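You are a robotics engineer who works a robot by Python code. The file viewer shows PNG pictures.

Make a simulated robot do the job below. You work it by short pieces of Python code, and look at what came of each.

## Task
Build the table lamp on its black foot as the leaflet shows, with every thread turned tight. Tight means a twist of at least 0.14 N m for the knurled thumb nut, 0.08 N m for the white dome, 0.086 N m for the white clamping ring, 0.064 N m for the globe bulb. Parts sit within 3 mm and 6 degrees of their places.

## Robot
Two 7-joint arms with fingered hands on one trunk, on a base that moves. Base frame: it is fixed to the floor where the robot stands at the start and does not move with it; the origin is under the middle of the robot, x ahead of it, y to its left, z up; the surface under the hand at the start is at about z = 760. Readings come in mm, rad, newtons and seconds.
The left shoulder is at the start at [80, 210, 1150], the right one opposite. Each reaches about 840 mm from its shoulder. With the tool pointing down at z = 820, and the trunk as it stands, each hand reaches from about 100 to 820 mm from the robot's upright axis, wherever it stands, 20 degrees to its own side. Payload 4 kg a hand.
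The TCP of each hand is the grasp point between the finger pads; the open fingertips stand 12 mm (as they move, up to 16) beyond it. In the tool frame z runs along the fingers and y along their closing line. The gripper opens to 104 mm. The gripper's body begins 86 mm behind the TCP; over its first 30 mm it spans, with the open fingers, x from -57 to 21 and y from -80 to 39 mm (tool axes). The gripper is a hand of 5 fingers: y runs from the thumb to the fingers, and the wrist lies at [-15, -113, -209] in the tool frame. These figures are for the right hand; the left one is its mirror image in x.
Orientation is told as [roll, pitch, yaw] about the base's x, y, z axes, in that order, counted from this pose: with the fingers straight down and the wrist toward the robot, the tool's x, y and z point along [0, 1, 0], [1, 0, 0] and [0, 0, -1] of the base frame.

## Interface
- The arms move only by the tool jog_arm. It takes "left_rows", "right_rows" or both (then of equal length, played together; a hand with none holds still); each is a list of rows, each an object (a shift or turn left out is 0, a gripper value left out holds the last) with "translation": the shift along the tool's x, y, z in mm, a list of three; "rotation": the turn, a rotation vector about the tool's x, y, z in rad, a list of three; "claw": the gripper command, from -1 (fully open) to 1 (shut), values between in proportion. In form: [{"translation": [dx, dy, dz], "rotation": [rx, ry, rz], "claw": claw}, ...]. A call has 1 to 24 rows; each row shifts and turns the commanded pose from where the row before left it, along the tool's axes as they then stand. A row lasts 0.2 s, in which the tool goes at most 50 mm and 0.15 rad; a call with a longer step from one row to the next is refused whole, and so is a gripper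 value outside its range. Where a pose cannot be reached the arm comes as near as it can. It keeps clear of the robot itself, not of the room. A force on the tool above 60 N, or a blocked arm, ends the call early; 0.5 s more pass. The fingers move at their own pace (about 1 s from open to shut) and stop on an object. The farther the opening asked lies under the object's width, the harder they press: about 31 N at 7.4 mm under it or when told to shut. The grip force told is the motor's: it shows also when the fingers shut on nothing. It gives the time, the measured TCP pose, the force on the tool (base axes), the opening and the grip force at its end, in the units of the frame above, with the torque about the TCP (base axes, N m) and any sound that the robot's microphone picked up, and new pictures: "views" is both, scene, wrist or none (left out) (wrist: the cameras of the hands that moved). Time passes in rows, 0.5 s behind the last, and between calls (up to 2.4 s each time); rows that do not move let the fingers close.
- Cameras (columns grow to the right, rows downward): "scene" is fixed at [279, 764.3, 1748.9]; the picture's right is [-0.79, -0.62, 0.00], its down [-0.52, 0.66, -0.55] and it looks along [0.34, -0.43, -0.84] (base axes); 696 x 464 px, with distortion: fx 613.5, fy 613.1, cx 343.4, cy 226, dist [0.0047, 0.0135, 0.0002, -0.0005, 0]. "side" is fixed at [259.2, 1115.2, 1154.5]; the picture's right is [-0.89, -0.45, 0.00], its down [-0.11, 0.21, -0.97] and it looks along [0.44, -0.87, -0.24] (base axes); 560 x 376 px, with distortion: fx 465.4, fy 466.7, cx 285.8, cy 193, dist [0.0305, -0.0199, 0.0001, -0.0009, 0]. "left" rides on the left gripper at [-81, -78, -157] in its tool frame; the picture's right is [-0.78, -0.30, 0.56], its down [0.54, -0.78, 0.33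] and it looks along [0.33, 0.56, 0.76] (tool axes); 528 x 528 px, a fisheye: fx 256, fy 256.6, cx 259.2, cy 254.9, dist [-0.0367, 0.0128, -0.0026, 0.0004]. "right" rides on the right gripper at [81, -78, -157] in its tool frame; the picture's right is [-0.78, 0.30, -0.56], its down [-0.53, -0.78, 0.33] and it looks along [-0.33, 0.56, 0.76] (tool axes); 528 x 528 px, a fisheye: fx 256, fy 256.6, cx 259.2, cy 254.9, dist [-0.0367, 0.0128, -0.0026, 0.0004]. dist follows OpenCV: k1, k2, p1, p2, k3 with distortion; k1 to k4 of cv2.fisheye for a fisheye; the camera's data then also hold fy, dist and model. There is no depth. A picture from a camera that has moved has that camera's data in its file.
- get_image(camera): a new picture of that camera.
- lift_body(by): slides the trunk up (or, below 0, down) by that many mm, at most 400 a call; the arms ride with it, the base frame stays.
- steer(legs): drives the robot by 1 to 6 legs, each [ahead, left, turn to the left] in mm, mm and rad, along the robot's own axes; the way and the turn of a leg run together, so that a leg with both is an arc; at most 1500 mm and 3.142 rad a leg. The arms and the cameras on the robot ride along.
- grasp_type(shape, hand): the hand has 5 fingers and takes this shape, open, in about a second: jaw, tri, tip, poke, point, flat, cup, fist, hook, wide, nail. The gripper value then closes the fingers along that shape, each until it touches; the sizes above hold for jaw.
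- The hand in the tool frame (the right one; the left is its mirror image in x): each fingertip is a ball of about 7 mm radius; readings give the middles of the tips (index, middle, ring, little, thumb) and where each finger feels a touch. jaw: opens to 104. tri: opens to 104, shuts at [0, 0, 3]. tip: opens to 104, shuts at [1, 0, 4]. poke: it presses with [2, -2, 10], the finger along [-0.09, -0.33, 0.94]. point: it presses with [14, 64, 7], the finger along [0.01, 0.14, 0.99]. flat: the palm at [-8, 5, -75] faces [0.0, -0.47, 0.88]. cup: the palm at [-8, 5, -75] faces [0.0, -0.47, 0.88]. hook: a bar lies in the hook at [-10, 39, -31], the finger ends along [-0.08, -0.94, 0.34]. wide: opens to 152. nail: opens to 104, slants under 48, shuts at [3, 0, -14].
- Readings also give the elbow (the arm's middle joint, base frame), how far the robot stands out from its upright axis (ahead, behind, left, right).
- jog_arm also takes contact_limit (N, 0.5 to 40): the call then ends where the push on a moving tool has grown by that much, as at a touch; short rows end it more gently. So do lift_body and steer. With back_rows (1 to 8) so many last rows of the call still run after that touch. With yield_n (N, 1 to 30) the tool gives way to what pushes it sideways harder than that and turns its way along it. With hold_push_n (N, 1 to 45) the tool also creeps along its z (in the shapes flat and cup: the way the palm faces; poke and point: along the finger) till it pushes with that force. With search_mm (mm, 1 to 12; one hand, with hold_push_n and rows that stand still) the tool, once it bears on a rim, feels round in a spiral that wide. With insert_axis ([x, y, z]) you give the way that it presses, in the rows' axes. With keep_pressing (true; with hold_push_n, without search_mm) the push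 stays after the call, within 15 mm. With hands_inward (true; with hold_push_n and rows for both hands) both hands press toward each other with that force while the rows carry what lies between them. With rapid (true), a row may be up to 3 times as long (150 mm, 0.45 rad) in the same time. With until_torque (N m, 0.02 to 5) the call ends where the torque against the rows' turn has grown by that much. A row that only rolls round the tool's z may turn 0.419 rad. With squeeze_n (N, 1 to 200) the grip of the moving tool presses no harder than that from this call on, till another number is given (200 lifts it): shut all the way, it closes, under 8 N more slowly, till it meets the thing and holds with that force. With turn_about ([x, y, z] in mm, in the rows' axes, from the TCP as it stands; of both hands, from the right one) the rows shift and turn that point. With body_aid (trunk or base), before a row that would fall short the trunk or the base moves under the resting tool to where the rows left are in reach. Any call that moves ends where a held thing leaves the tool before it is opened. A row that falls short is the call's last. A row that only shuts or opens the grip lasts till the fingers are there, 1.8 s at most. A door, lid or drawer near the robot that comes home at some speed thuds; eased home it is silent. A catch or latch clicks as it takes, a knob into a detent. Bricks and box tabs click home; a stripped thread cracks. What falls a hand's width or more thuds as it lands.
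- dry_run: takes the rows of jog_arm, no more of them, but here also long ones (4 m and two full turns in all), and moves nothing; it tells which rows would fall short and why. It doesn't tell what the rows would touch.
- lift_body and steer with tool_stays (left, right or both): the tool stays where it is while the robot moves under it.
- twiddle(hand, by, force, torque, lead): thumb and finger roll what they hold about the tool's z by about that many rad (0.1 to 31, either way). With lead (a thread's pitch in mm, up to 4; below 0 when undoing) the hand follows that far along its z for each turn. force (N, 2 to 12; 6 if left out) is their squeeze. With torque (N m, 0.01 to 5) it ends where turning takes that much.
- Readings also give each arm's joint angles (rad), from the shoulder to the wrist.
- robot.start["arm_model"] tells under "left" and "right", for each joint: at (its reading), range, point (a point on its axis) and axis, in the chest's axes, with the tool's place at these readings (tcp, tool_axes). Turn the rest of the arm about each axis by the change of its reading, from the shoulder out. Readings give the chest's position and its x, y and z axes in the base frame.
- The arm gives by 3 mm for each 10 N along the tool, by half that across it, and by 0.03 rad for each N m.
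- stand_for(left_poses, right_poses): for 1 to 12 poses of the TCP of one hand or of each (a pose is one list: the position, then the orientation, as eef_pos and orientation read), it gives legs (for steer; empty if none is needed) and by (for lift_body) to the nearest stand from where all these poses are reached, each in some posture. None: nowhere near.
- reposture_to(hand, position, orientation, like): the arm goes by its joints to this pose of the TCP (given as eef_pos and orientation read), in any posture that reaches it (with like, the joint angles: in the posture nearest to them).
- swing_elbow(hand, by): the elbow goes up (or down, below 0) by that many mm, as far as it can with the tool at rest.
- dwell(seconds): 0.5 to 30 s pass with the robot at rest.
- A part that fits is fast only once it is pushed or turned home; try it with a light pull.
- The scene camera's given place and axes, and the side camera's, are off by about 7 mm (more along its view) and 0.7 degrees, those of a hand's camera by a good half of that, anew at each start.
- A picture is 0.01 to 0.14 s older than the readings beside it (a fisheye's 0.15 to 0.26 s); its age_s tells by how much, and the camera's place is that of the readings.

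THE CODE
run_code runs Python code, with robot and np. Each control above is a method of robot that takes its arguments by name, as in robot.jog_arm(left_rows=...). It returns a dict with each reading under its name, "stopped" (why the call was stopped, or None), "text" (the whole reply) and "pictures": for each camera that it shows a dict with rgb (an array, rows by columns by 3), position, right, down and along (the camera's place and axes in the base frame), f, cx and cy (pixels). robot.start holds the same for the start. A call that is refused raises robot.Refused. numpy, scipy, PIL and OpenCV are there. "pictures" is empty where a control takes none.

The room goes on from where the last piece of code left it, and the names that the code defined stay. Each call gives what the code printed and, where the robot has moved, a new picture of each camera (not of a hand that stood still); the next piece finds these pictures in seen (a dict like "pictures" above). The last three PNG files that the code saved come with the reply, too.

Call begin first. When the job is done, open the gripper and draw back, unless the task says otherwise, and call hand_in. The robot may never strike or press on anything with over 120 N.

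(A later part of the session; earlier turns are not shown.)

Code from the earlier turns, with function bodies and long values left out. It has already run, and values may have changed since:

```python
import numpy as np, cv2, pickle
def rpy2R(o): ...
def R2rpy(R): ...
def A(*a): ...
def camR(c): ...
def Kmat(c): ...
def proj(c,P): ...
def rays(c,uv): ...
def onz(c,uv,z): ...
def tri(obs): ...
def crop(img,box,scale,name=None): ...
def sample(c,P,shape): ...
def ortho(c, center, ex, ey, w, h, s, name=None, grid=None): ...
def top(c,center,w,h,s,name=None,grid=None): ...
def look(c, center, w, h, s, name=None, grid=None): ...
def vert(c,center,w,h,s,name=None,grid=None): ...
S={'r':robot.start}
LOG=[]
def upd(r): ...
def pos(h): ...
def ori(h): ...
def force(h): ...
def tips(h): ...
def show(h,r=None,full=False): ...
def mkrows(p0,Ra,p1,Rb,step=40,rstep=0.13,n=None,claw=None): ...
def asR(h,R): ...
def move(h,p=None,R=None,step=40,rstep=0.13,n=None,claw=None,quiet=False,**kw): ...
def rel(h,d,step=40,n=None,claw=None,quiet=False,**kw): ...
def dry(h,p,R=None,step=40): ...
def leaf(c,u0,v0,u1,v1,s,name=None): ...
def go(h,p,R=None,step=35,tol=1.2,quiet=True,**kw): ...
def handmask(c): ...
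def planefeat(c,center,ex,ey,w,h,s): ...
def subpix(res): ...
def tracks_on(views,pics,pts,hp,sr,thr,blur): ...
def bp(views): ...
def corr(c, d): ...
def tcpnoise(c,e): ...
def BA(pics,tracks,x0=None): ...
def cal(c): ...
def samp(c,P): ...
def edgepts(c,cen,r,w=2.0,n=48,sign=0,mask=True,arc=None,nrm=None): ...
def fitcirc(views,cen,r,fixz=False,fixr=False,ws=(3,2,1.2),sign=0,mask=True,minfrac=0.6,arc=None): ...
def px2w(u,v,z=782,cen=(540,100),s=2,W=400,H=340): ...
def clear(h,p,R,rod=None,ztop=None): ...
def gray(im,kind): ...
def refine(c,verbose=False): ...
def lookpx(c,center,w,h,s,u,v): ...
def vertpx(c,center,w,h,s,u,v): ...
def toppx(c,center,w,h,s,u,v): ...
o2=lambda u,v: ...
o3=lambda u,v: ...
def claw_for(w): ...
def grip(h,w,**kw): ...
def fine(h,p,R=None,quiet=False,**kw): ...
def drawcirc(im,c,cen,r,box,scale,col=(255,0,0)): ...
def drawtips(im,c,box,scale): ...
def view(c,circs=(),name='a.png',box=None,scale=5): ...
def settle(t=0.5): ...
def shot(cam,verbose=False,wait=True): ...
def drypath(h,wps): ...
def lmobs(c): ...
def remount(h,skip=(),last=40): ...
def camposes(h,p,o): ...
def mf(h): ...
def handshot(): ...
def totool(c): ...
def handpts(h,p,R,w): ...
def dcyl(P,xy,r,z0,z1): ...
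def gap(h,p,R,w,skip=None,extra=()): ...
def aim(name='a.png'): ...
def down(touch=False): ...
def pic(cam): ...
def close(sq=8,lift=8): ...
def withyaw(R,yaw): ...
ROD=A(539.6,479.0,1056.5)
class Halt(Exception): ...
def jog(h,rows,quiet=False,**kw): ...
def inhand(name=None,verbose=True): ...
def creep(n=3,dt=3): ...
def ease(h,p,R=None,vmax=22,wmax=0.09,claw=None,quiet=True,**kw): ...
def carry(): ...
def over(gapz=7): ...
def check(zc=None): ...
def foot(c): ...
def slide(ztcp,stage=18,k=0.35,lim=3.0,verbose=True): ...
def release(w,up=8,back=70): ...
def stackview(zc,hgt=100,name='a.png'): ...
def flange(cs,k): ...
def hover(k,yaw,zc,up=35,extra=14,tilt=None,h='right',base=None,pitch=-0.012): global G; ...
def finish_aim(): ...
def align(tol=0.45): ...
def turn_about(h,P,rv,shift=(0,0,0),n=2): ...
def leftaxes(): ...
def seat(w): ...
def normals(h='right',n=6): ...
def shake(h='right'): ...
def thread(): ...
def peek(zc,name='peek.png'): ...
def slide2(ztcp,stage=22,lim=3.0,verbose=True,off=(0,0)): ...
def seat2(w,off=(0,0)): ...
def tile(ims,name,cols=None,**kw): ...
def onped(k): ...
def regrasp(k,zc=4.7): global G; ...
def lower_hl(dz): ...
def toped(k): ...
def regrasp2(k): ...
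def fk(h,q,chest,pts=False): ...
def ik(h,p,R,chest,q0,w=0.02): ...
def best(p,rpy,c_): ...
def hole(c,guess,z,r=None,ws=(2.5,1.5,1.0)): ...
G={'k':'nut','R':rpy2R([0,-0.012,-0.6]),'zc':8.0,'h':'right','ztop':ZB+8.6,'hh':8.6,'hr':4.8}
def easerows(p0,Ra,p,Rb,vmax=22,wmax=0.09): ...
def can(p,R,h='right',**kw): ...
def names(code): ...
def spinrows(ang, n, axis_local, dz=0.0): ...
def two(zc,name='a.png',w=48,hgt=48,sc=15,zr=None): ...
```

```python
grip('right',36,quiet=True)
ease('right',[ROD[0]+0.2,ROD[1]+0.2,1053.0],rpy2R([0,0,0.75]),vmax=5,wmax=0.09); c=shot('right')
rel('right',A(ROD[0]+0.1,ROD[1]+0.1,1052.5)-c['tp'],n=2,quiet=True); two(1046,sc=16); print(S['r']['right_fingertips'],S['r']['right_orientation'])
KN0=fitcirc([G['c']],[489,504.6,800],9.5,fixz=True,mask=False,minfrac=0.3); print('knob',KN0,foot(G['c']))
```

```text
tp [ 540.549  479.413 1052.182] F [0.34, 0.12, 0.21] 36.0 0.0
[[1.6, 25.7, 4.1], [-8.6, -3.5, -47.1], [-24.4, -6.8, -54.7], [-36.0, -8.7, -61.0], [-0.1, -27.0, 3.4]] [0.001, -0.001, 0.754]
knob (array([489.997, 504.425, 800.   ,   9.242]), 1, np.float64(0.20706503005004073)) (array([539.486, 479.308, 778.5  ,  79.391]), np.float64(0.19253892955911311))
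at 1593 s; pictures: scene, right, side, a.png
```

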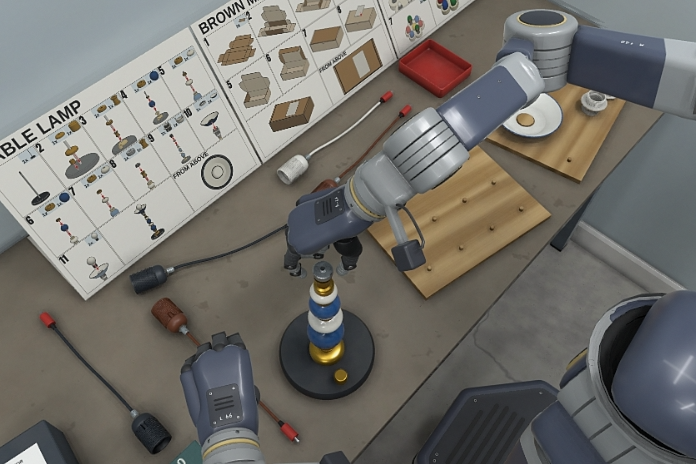

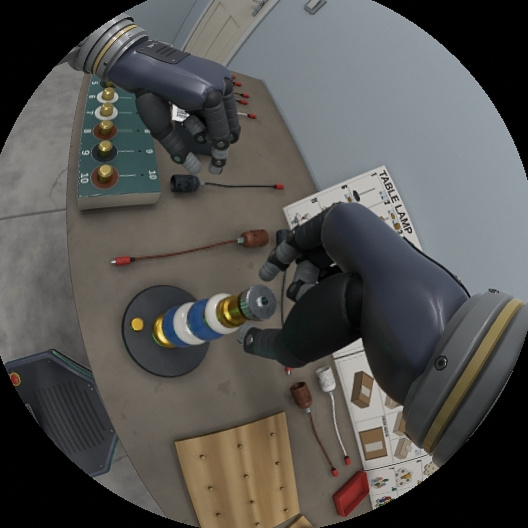

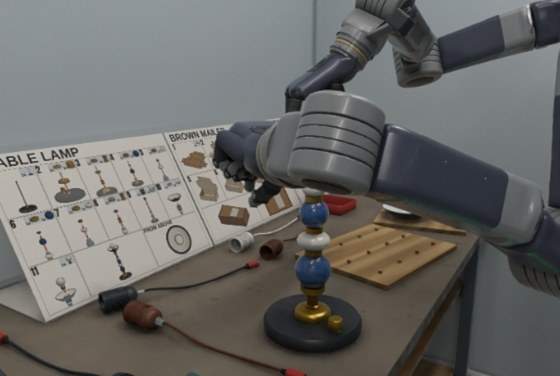

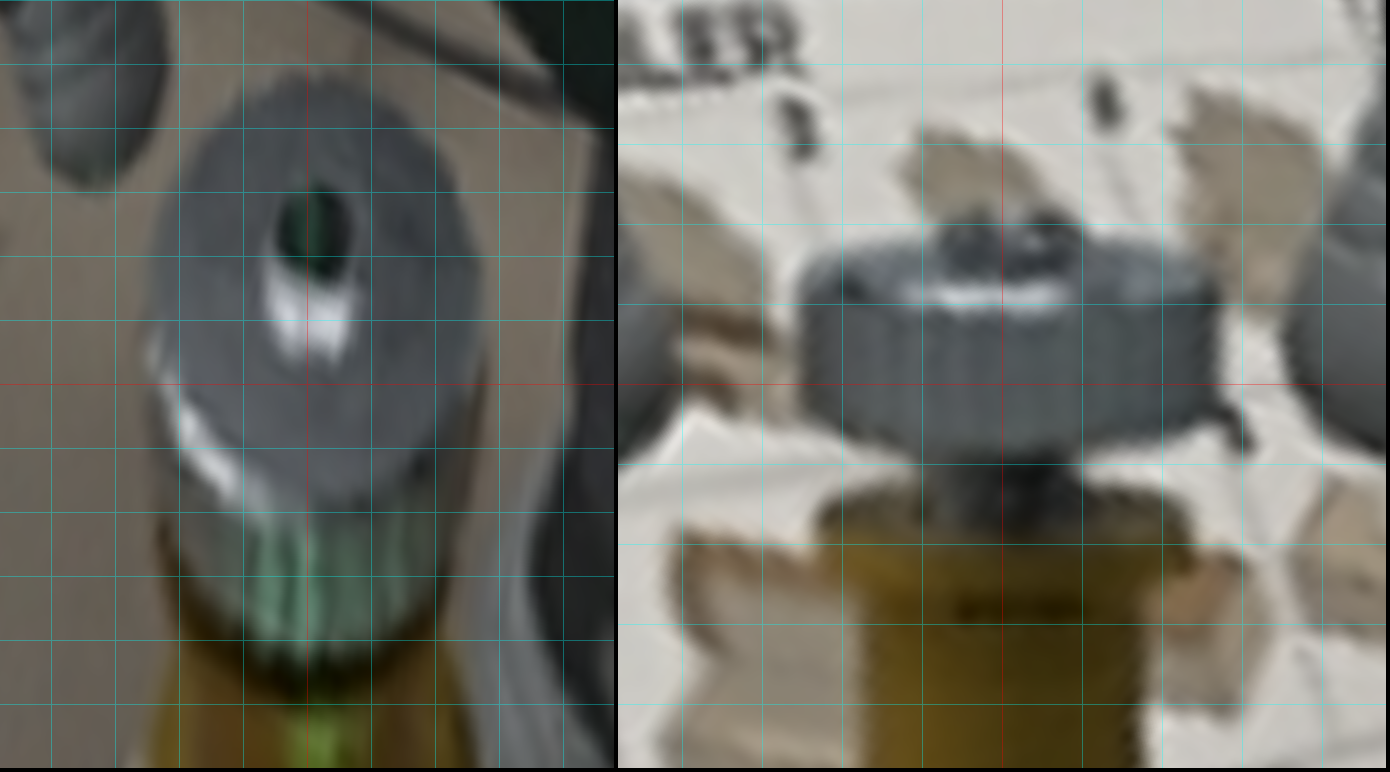

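```python
rel('right',[-1.0,-0.7,0],n=2,quiet=True); c=shot('right'); print(c['tp'])
r=upd(robot.twiddle(hand='right',by=6.28,force=5,lead=1.5,torque=0.1)); print(r['text'][-900:]); two(1046,sc=16)
```

```text
[ 539.779  479.173 1052.093]
 -62.3], [0.6, -12.2, 2.8]]
left_joint angles: [1.185, 0.319, -0.337, 1.649, 1.438, -1.569, -1.187]
left_elbow: [206.5, 572.8, 977.0]
right_eef_pos: [539.9, 479.5, 1051.9]
right_orientation: [0.002, 0.001, 0.753]
right_ft_force: [0.2, 0.4, -0.3]
right_mean force: [0.37, 0.39, 0.03]
right_ft_torque: [-0.01, -0.04, 0.03]
right_opening: 30.9
right_gripper_force: 0.0
right_shape: tip
right_fingertips: [[7.9, 21.3, 3.6], [-7.7, -4.0, -48.7], [-24.5, -7.3, -56.4], [-36.9, -6.9, -62.9], [-7.3, -22.1, 2.9]]
right_joint angles: [-0.131, 1.321, -1.307, 1.473, 0.833, -1.335, 0.792]
right_elbow: [473.6, 99.2, 1185.1]
trunk travel left (down, up): [-642.0, 198.0]
robot x, y, heading: [108.4, 287.5, 0.006]
stands out: [495.0, 270.0, 542.0, 281.0]
chest position: [107.3, 288.6, 1266.9]
chest axes: [[1.0, 0.0055, -0.0023], [-0.0055, 1.0, -0.0013], [0.0023, 0.0014, 1.0]]
fingers rolled: 6.266
strokes: 10
tp [ 539.656  479.006 1050.426] F [-0.06, 0.08, 0.18] 33.0 0.1
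at 1617 s; pictures: scene, right, side, a.png
```

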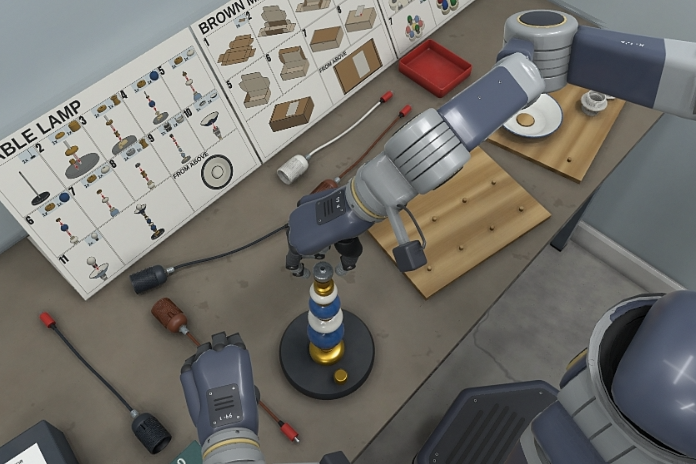

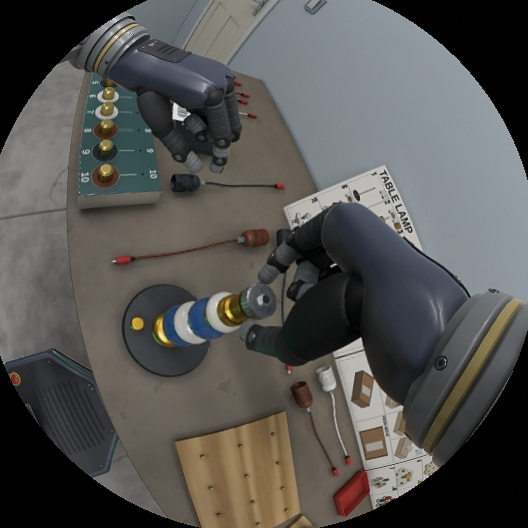

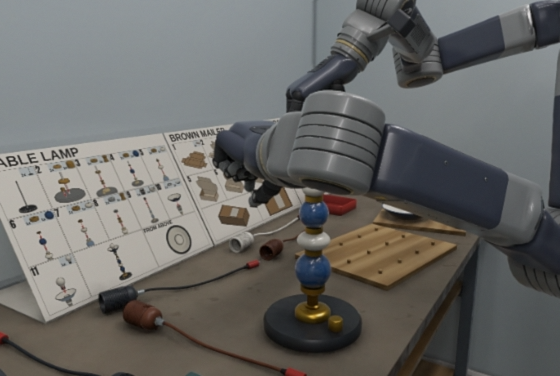

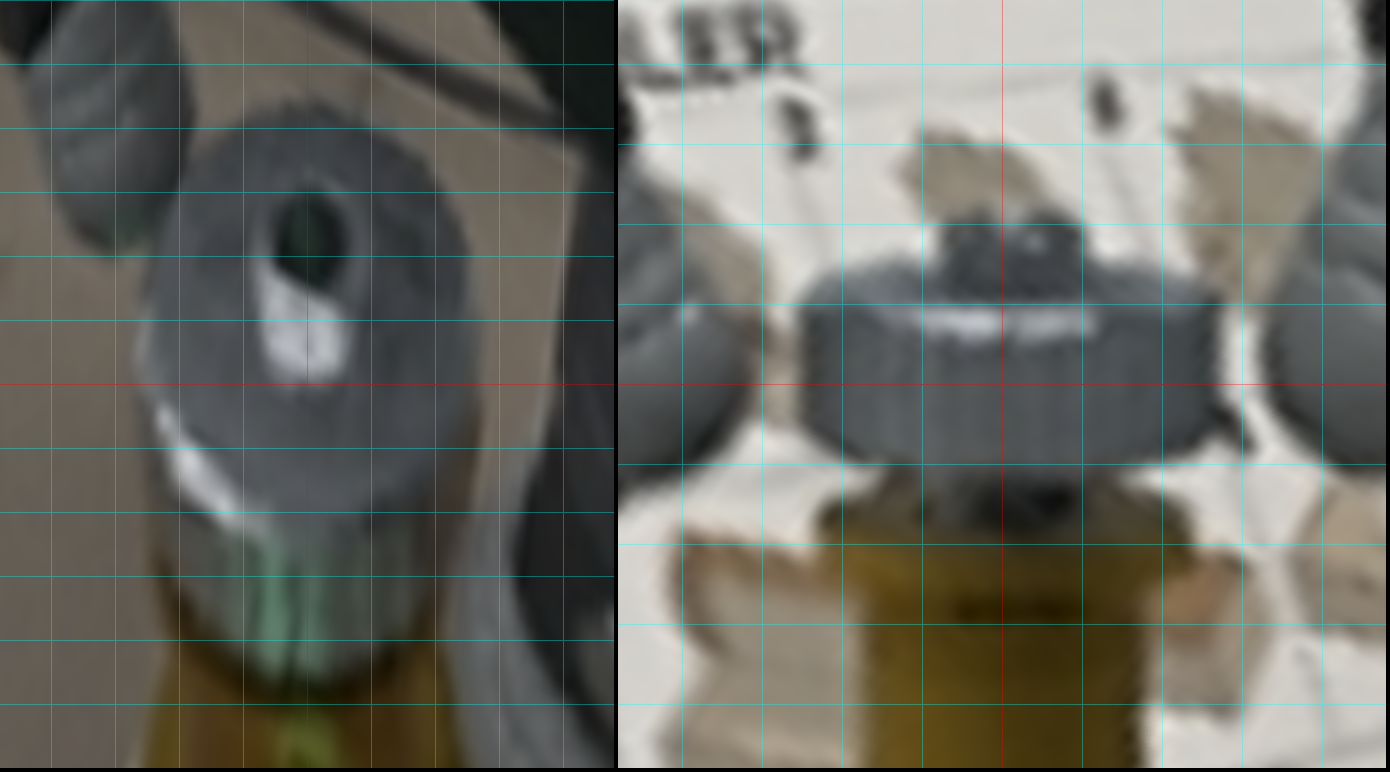

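```python
def tw(**kw):
    r=upd(robot.twiddle(hand='right',**kw)); t_=r['text'].split('\n'); i_=[i for i,l_ in enumerate(t_) if l_.startswith('chest axes')][0]
    print('t',r['time'],r['right_eef_pos'],r['right_orientation'],'open',r['right_opening'],'T',r['right_ft_torque'],'|',' | '.join(t_[i_+1:]),'| stopped',r['stopped'],r.get('heard','')); return r
r=tw(by=18,force=5,lead=1.5,torque=0.1); two(1044,sc=16)
```

```text
t 1664.4 [539.2, 480.5, 1046.7] [0.004, -0.001, 0.773] open 44.4 T [-0.01, -0.01, 0.02] | fingers rolled: 12.881 | strokes: 17 | stopped: the twist at the wrist rose to the torque asked for | stopped the twist at the wrist rose to the torque asked for 
tp [ 538.412  479.057 1046.016] F [-0.05, -0.19, 0.11] 44.4 0.1
at 1665 s; pictures: scene, right, side, a.png
```

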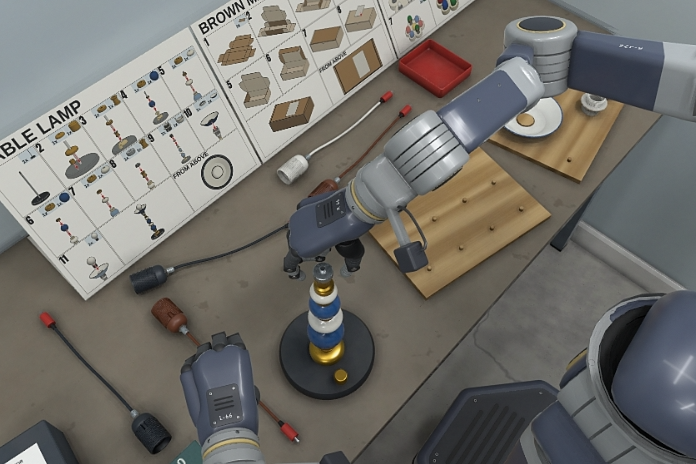

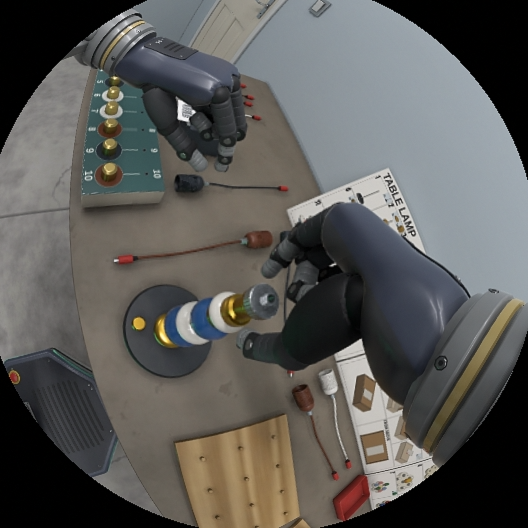

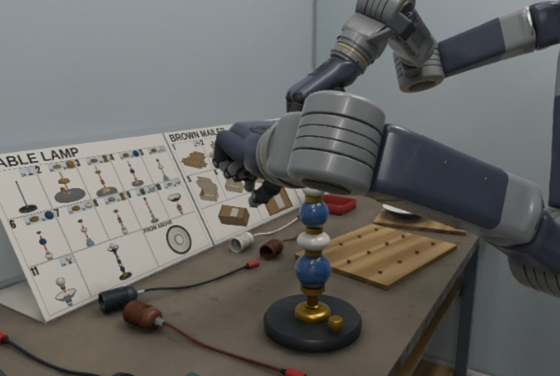

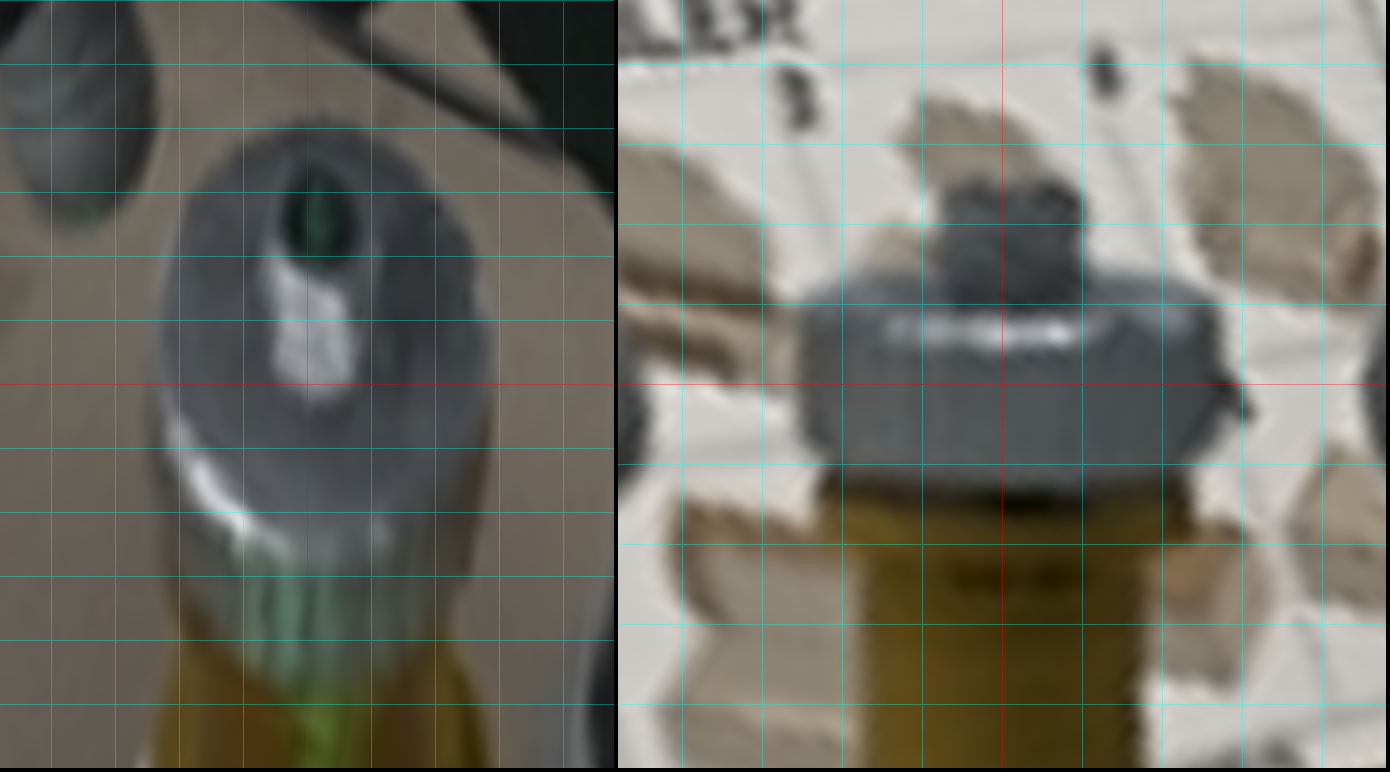

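```python
def tq(n=5,h='right'):
    T_=[];F_=[]
    for i in range(n):
        r=upd(robot.dwell(seconds=0.5)); T_.append(r[h+'_ft_torque']); F_.append(r[h+'_mean force'])
    return np.mean(T_,0),np.mean(F_,0)
c=shot('right'); ease('right',pos('right')+A(ROD[0]+0.1,ROD[1]+0.1,1048.2)-c['tp'],rpy2R([0,0,0.95]),vmax=3); c=shot('right'); print(c['tp'])
T0,F0=tq(8); print('bias',T0,F0)
r=jog('right',[{'claw':1}],squeeze_n=20); print(tq(4))
for i in range(6):
    jog('right',spinrows(0.04,2,A(0,0,0)),quiet=True); T_,F_=tq(4); print(i,S['r']['right_orientation'][2],'Tz',round(T_[2]-T0[2],3),F_,S['r']['right_gripper_force'],S['r'].get('right_touch'),S['r'].get('heard',''))
    if T_[2]-T0[2]>0.13: break
```

```text
[ 539.385  479.358 1050.07 ]
bias [-0.004 -0.004 -0.011] [ 0.109  0.025 -0.064]
right t 1672.8 pos [539.6, 478.6, 1049.4] rpy [0.001, 0.004, 0.944] F [0.0, -1.2, 0.3] T [0.0, 0.02, -0.02] open 20.2 grip 19.5 stop None
    {'left_mean force': [-0.02, 0.05, 0.12], 'right_mean force': [0.27, 0.1, 0.08], 'right_touch': [[1.2, 12.8, 4.5], None, None, None, [-0.6, -14.2, 3.0]], "right joints allow a turn about the tool's z of": [2.269, -1.745]}
(array([ 0.02 , -0.035, -0.085]), array([ 1.81 , -1.325, -0.035]))
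0 0.909 Tz -0.024 [ 2.558 -1.012  0.165] 19.8 [[2.2, 12.6, 4.0], None, None, None, [0.8, -14.0, 3.3]] 
1 0.874 Tz 0.096 [ 1.79  -1.31   0.068] 19.7 [[1.1, 12.0, 4.1], None, None, None, [1.9, -13.9, 2.7]] 
2 0.833 Tz 0.144 [-0.762 -1.042  0.07 ] 19.9 [[1.2, 11.8, 3.2], None, None, None, [1.1, -13.8, 2.9]]
at 1683 s; pictures: scene, right, side
```

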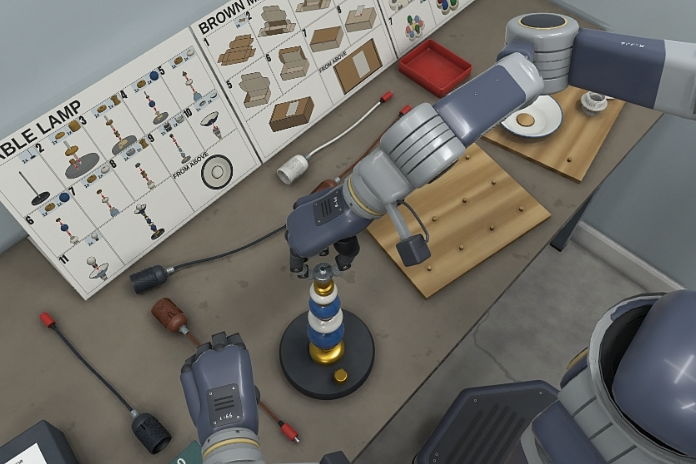

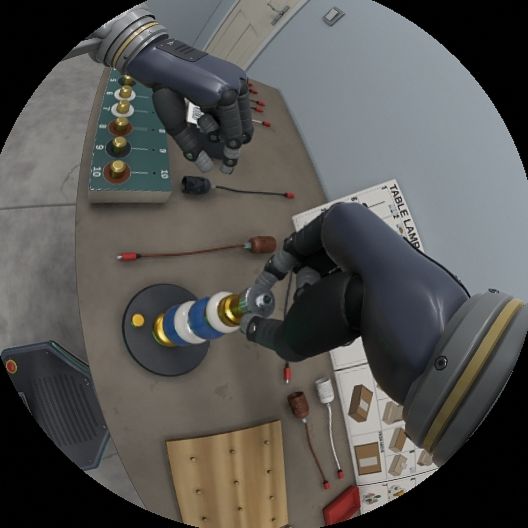

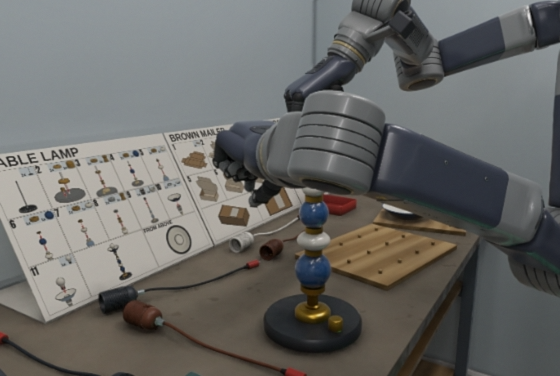

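```python
for i in range(8):
    jog('right',spinrows(0.035,2,A(0,0,0)),quiet=True); T_,F_=tq(6); c=shot('right',wait=False); kn=fitcirc([c],[490,504.4,800],9.3,fixz=True,mask=False,minfrac=0.3)[0]
    print(i,S['r']['right_orientation'][2],'Tz',round(T_[2]-T0[2],3),F_,S['r']['right_gripper_force'],S['r'].get('right_touch'),S['r'].get('heard',''),'knob',kn[:2])
    if T_[2]-T0[2]>0.195: break
two(1044,sc=16)
```

```text
0 0.797 Tz 0.156 [0.72  0.832 1.077] 19.5 [[0.6, 11.9, 4.0], None, None, None, [-0.4, -14.1, 3.0]]  knob [489.6   505.344]
1 0.765 Tz 0.188 [0.76  0.097 0.033] 20.4 [[1.0, 12.1, 4.1], None, None, None, [1.0, -13.7, 2.3]]  knob [489.609 504.528]
2 0.728 Tz 0.175 [0.125 2.035 0.155] 20.3 [[1.5, 11.8, 4.2], None, None, None, [1.9, -13.8, 3.7]]  knob [490.482 505.367]
3 0.698 Tz 0.188 [1.483 0.588 0.025] 19.6 [[1.3, 12.9, 4.5], None, None, None, [0.4, -14.3, 3.6]]  knob [489.974 504.747]
4 0.659 Tz 0.226 [-0.38   2.142 -2.272] 20.2 [[1.0, 13.2, 3.4], None, None, None, [1.7, -14.4, 2.5]]  knob [489.805 504.308]
tp [ 540.009  477.924 1049.443] F [0.15, 1.9, -2.37] 18.9 20.0
at 1703 s; pictures: scene, right, side, a.png
```

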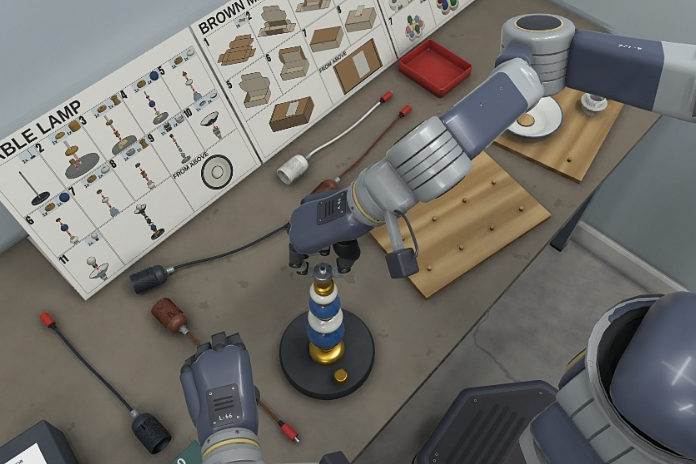

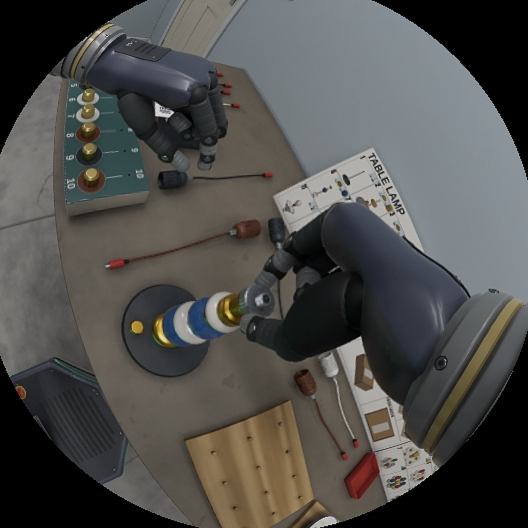

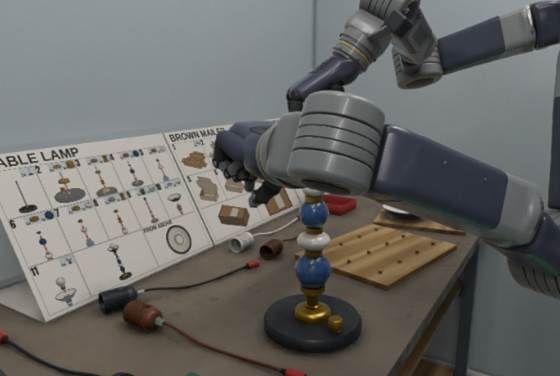

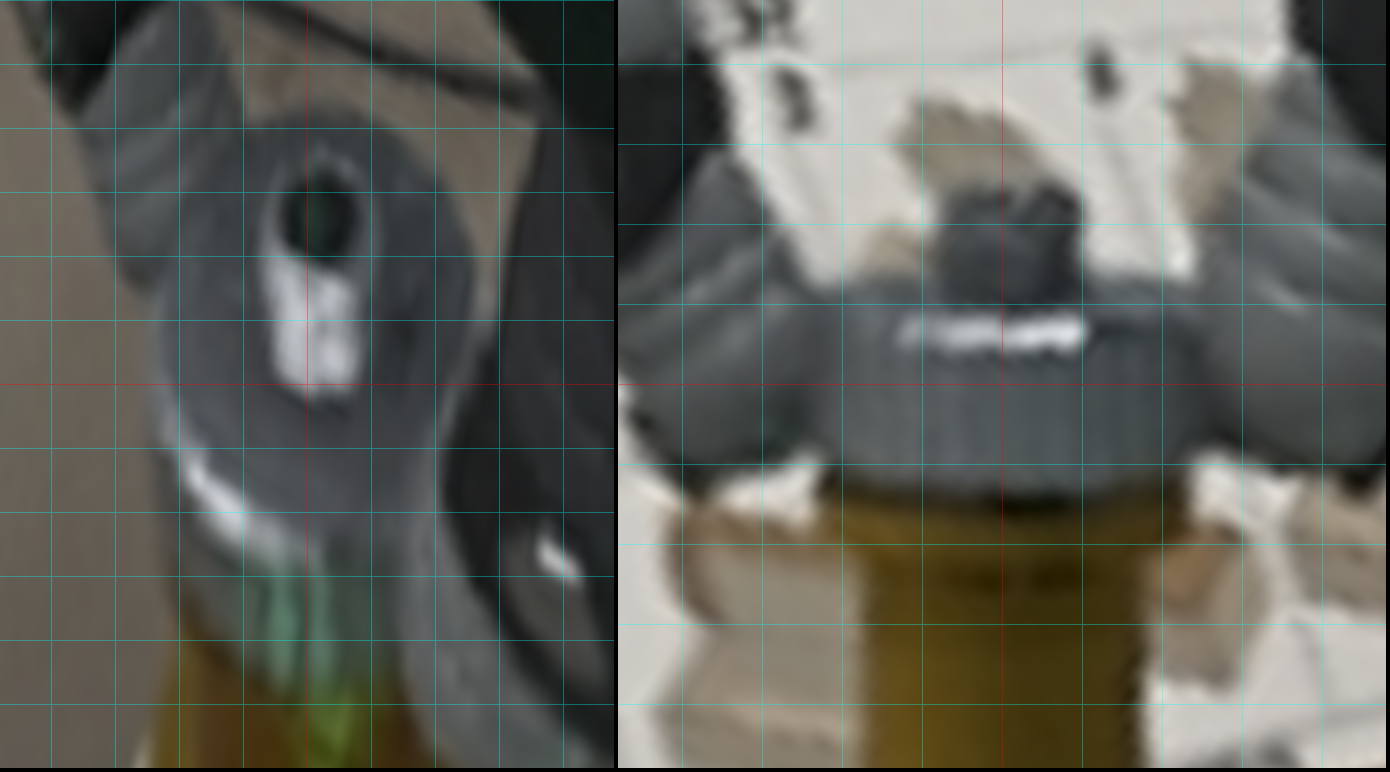

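```python
grip('right',42,quiet=True); ease('right',[545,470,1100],None,vmax=8)
print(pos('left')); ease('left',pos('left')+A(0,0,-48),None,vmax=10)
l=shot('left',True); print(l['position']); s=shot('side',wait=False)
tile([vert(l,[ROD[0],ROD[1],1040],50,50,14,grid=5),vert(l,[ROD[0],ROD[1],1040],50,50,14),vert(l,[ROD[0],ROD[1],920],110,300,2.3)],'a.png');
```

```text
[ 561.5  625.3 1016.5]
refine n 97 table 4 e [-0.358  1.15  -0.806  1.797  2.687 -1.568] sd [0.428 0.187 0.483]
[ 378.56   659.751 1040.202]
at 1709 s; pictures: scene, right, left, side, a.png
```

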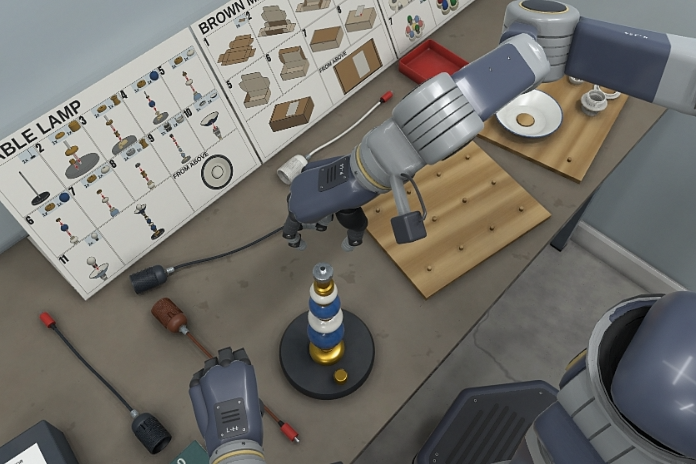

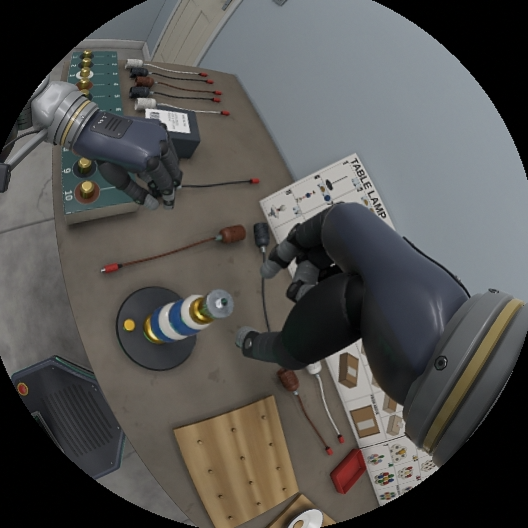

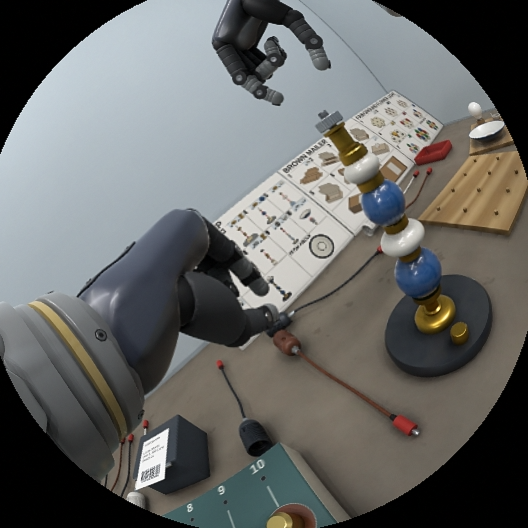

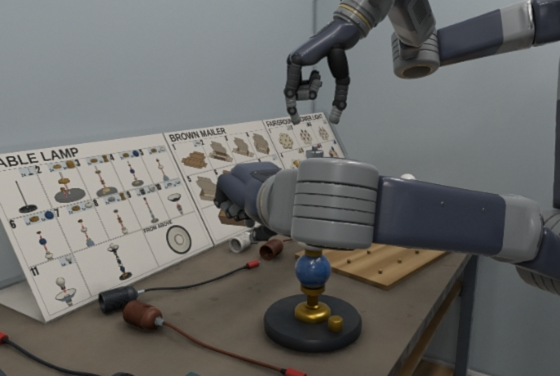

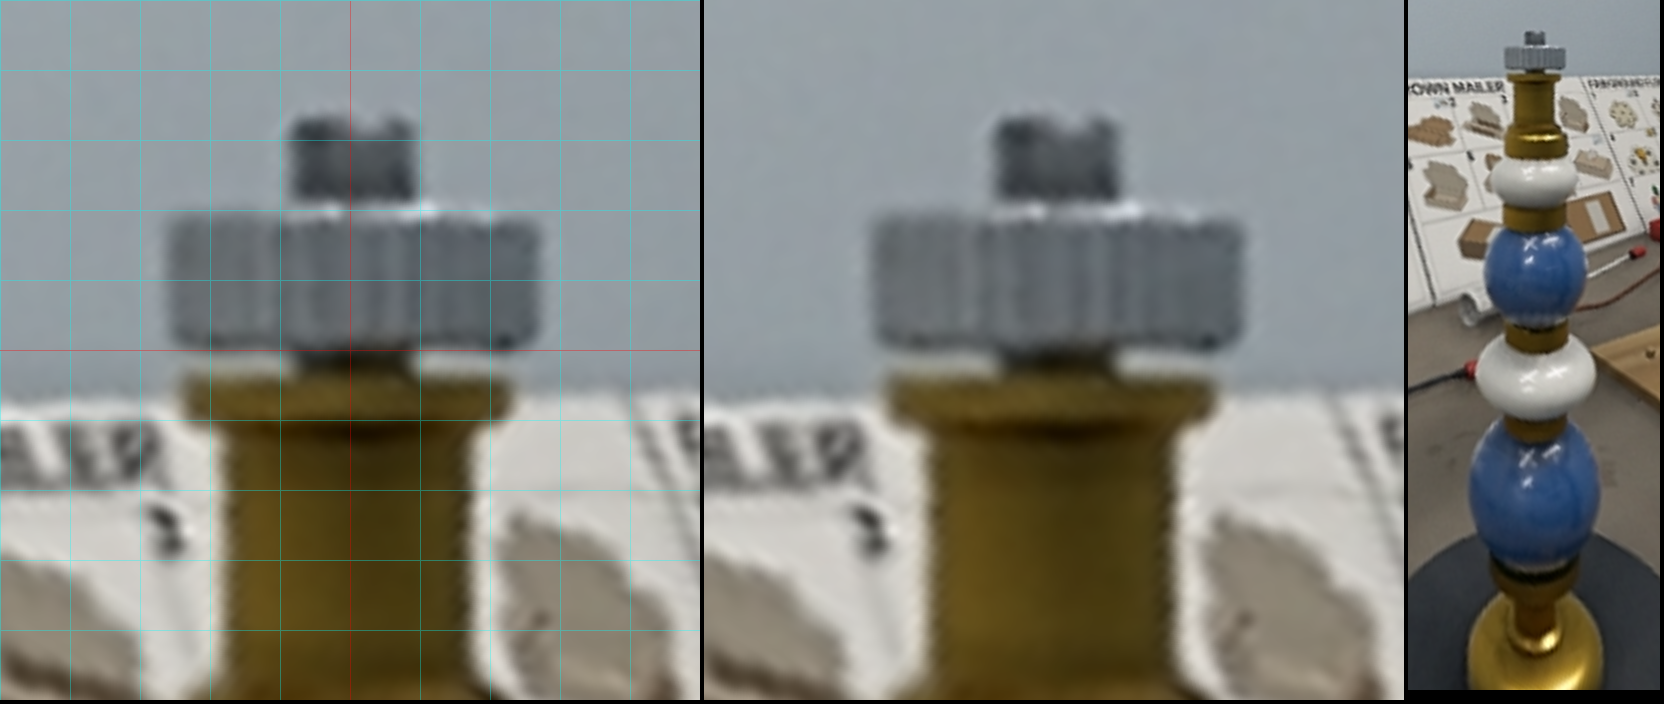

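```python
L10=refine(cal(LOG[10]),False); L12=refine(cal(LOG[12]),False); L11=refine(cal(LOG[11]),False)
leaf(L12,0,0,440,310,4.3,'a.png'); leaf(L10,0,0,440,310,4.3,'b.png');
```

```text
at 1709 s; pictures: a.png, b.png
```

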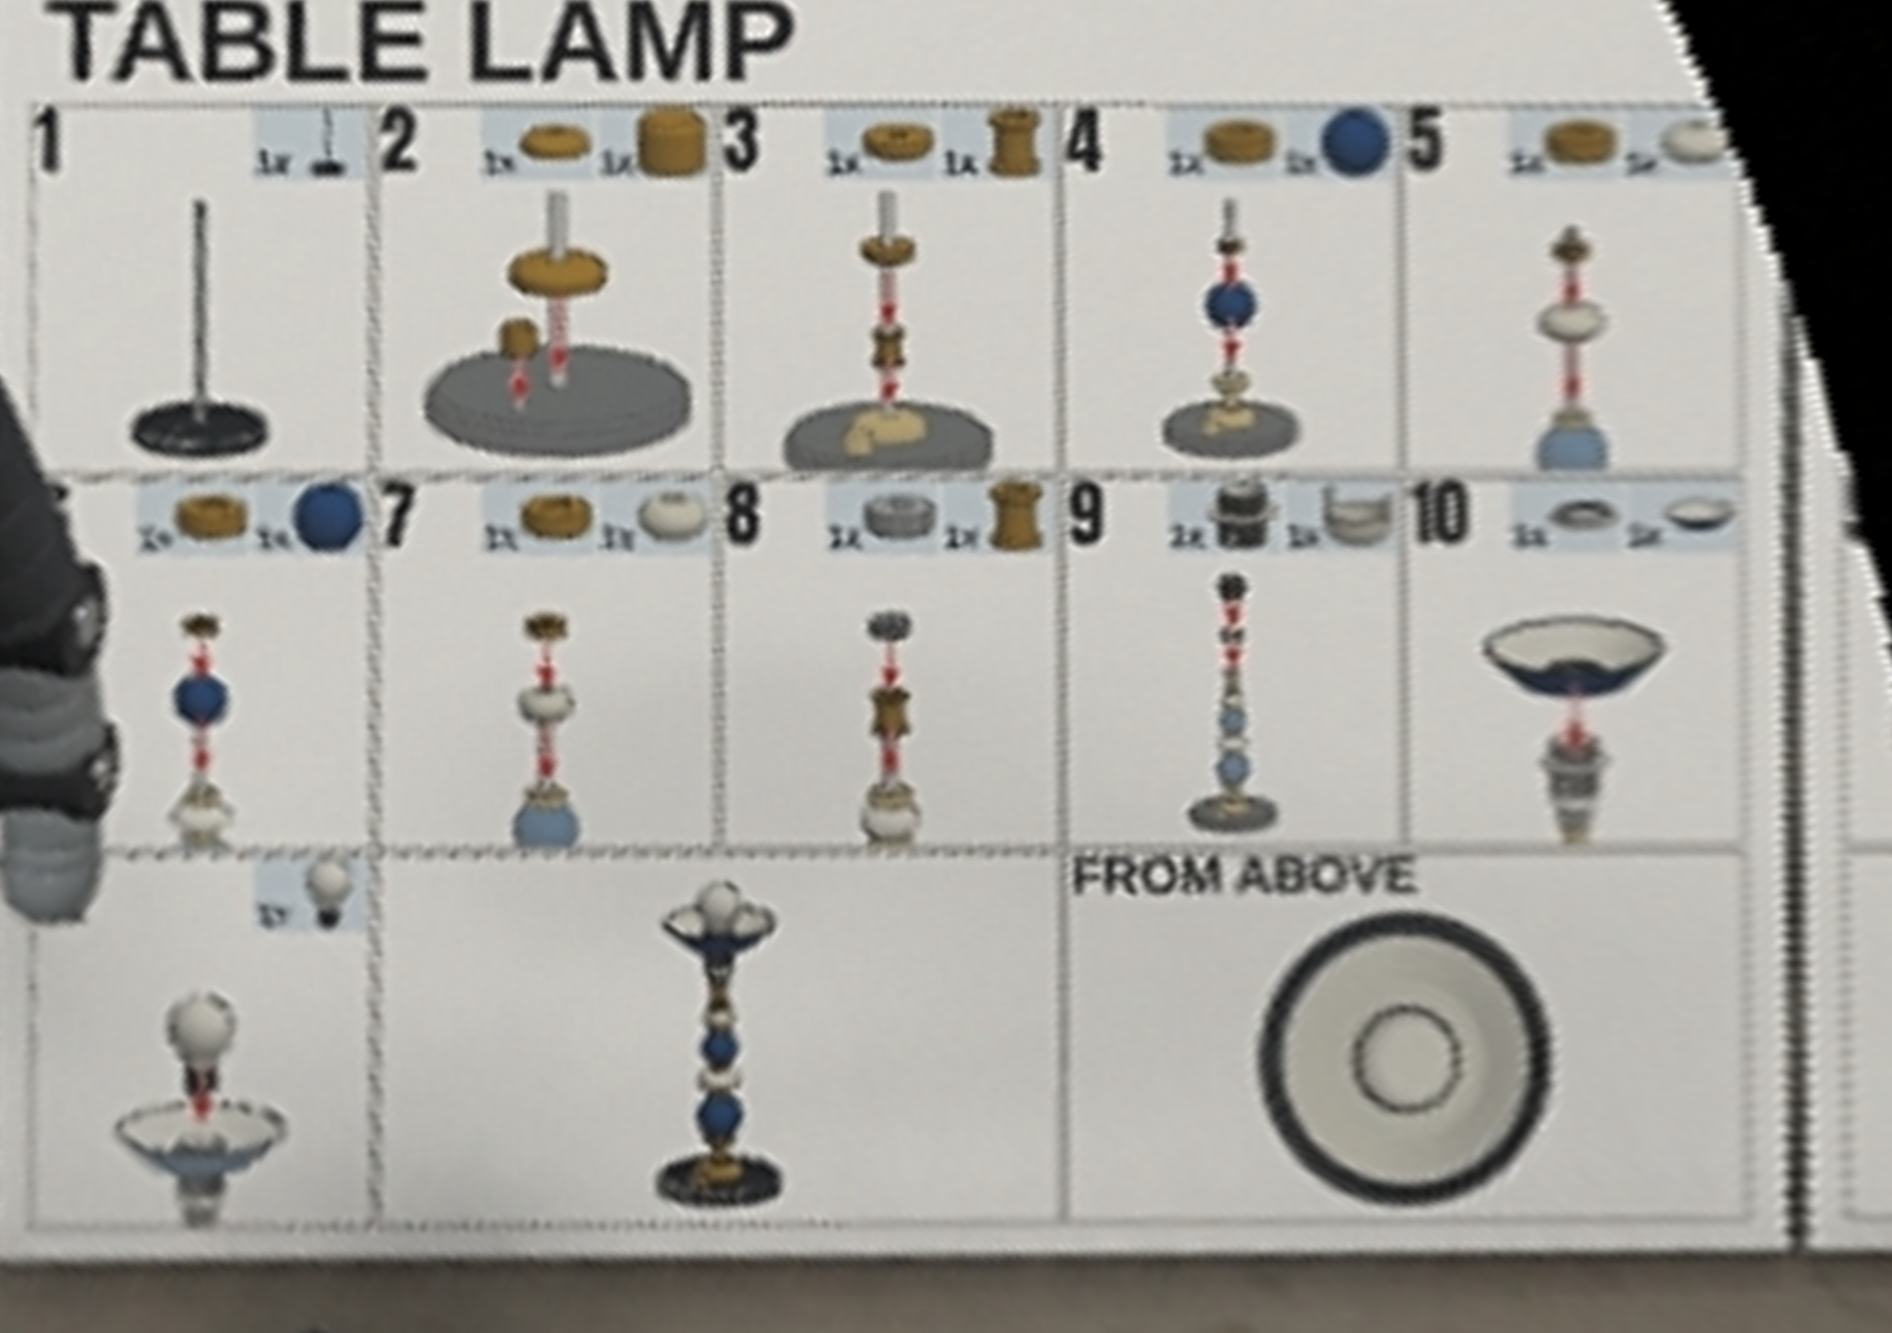

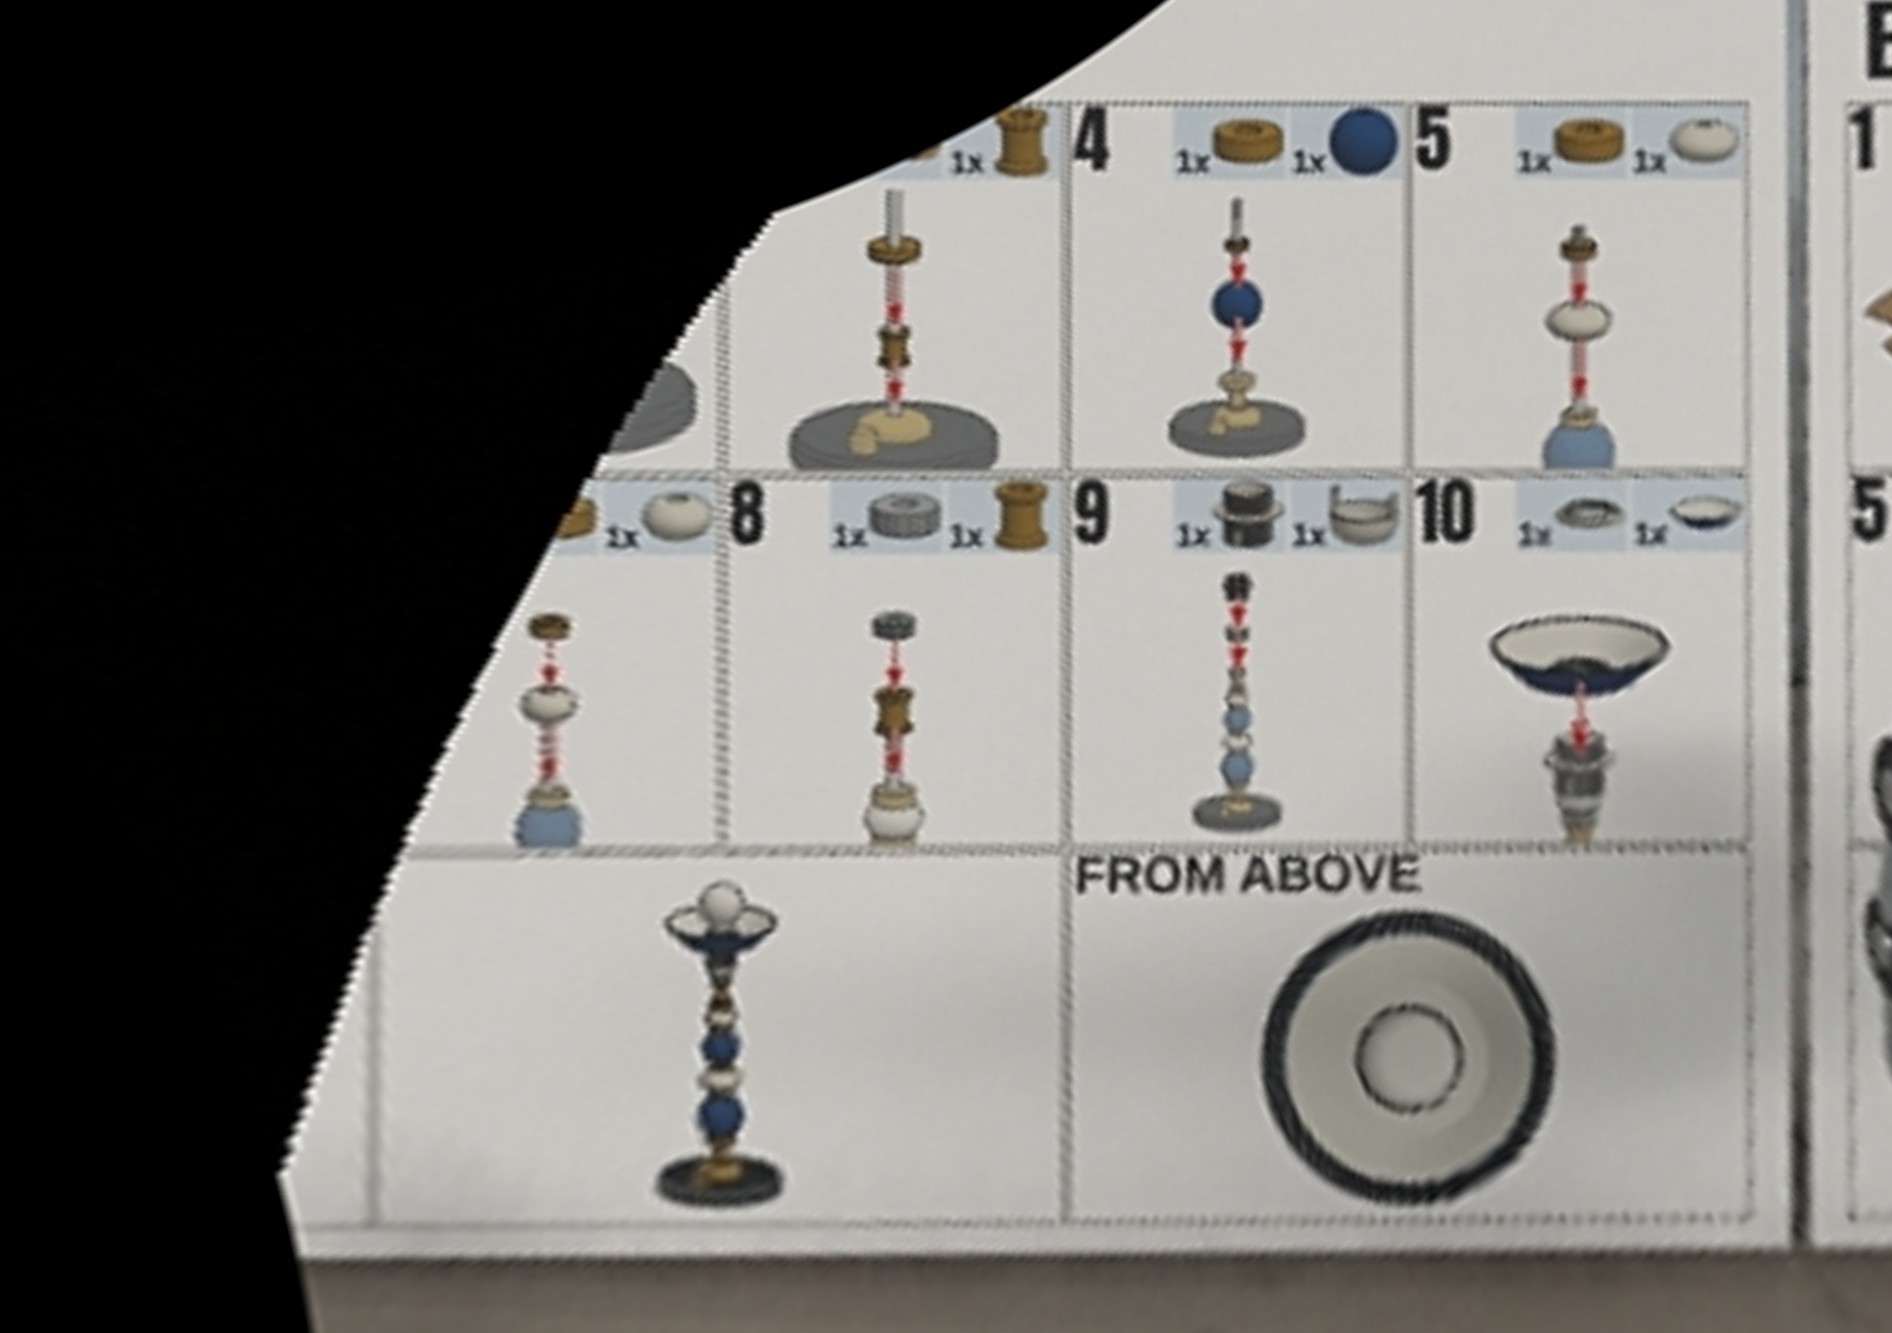

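```python
ease('left',pos('left')+A(0,0,48),None,vmax=12)
ease('right',[560,380,1110],rpy2R([0,0,0.5]))
r=upd(robot.steer(legs=[[0,-75,0]],tool_stays='left')); print(r['stopped'],r['robot x, y, heading'],pos('left'),pos('right'))
ease('right',[600,60,960],rpy2R([0,0,0.0]),vmax=30); print(S['r']['right_joint angles'])
ease('right',[520,-300,920],rpy2R([0,0,-0.6]),vmax=30); print(S['r']['right_joint angles'],pos('right'))
c=shot('right',True); D=[c]
tile([look(c,[510,-360.5,786],60,60,12),look(c,[445.5,-301.4,795],80,80,9)],'a.png');
```

```text
None [103.4, 211.2, 0.004] [ 558.7  625.9 1016.3] [ 560.6  305.3 1110.8]
[0.892, 1.0, -1.559, 1.902, 0.497, -1.382, 0.963]
[1.765, 1.058, -1.651, 1.684, 0.679, -1.016, 0.66] [ 522.9 -298.4  916.8]
refine n 56 table 1 e [ 0.748  2.172  0.205 -0.238  1.22   1.466] sd [0.216 0.343 0.48 ]
at 1724 s; pictures: scene, right, left, side, a.png
```

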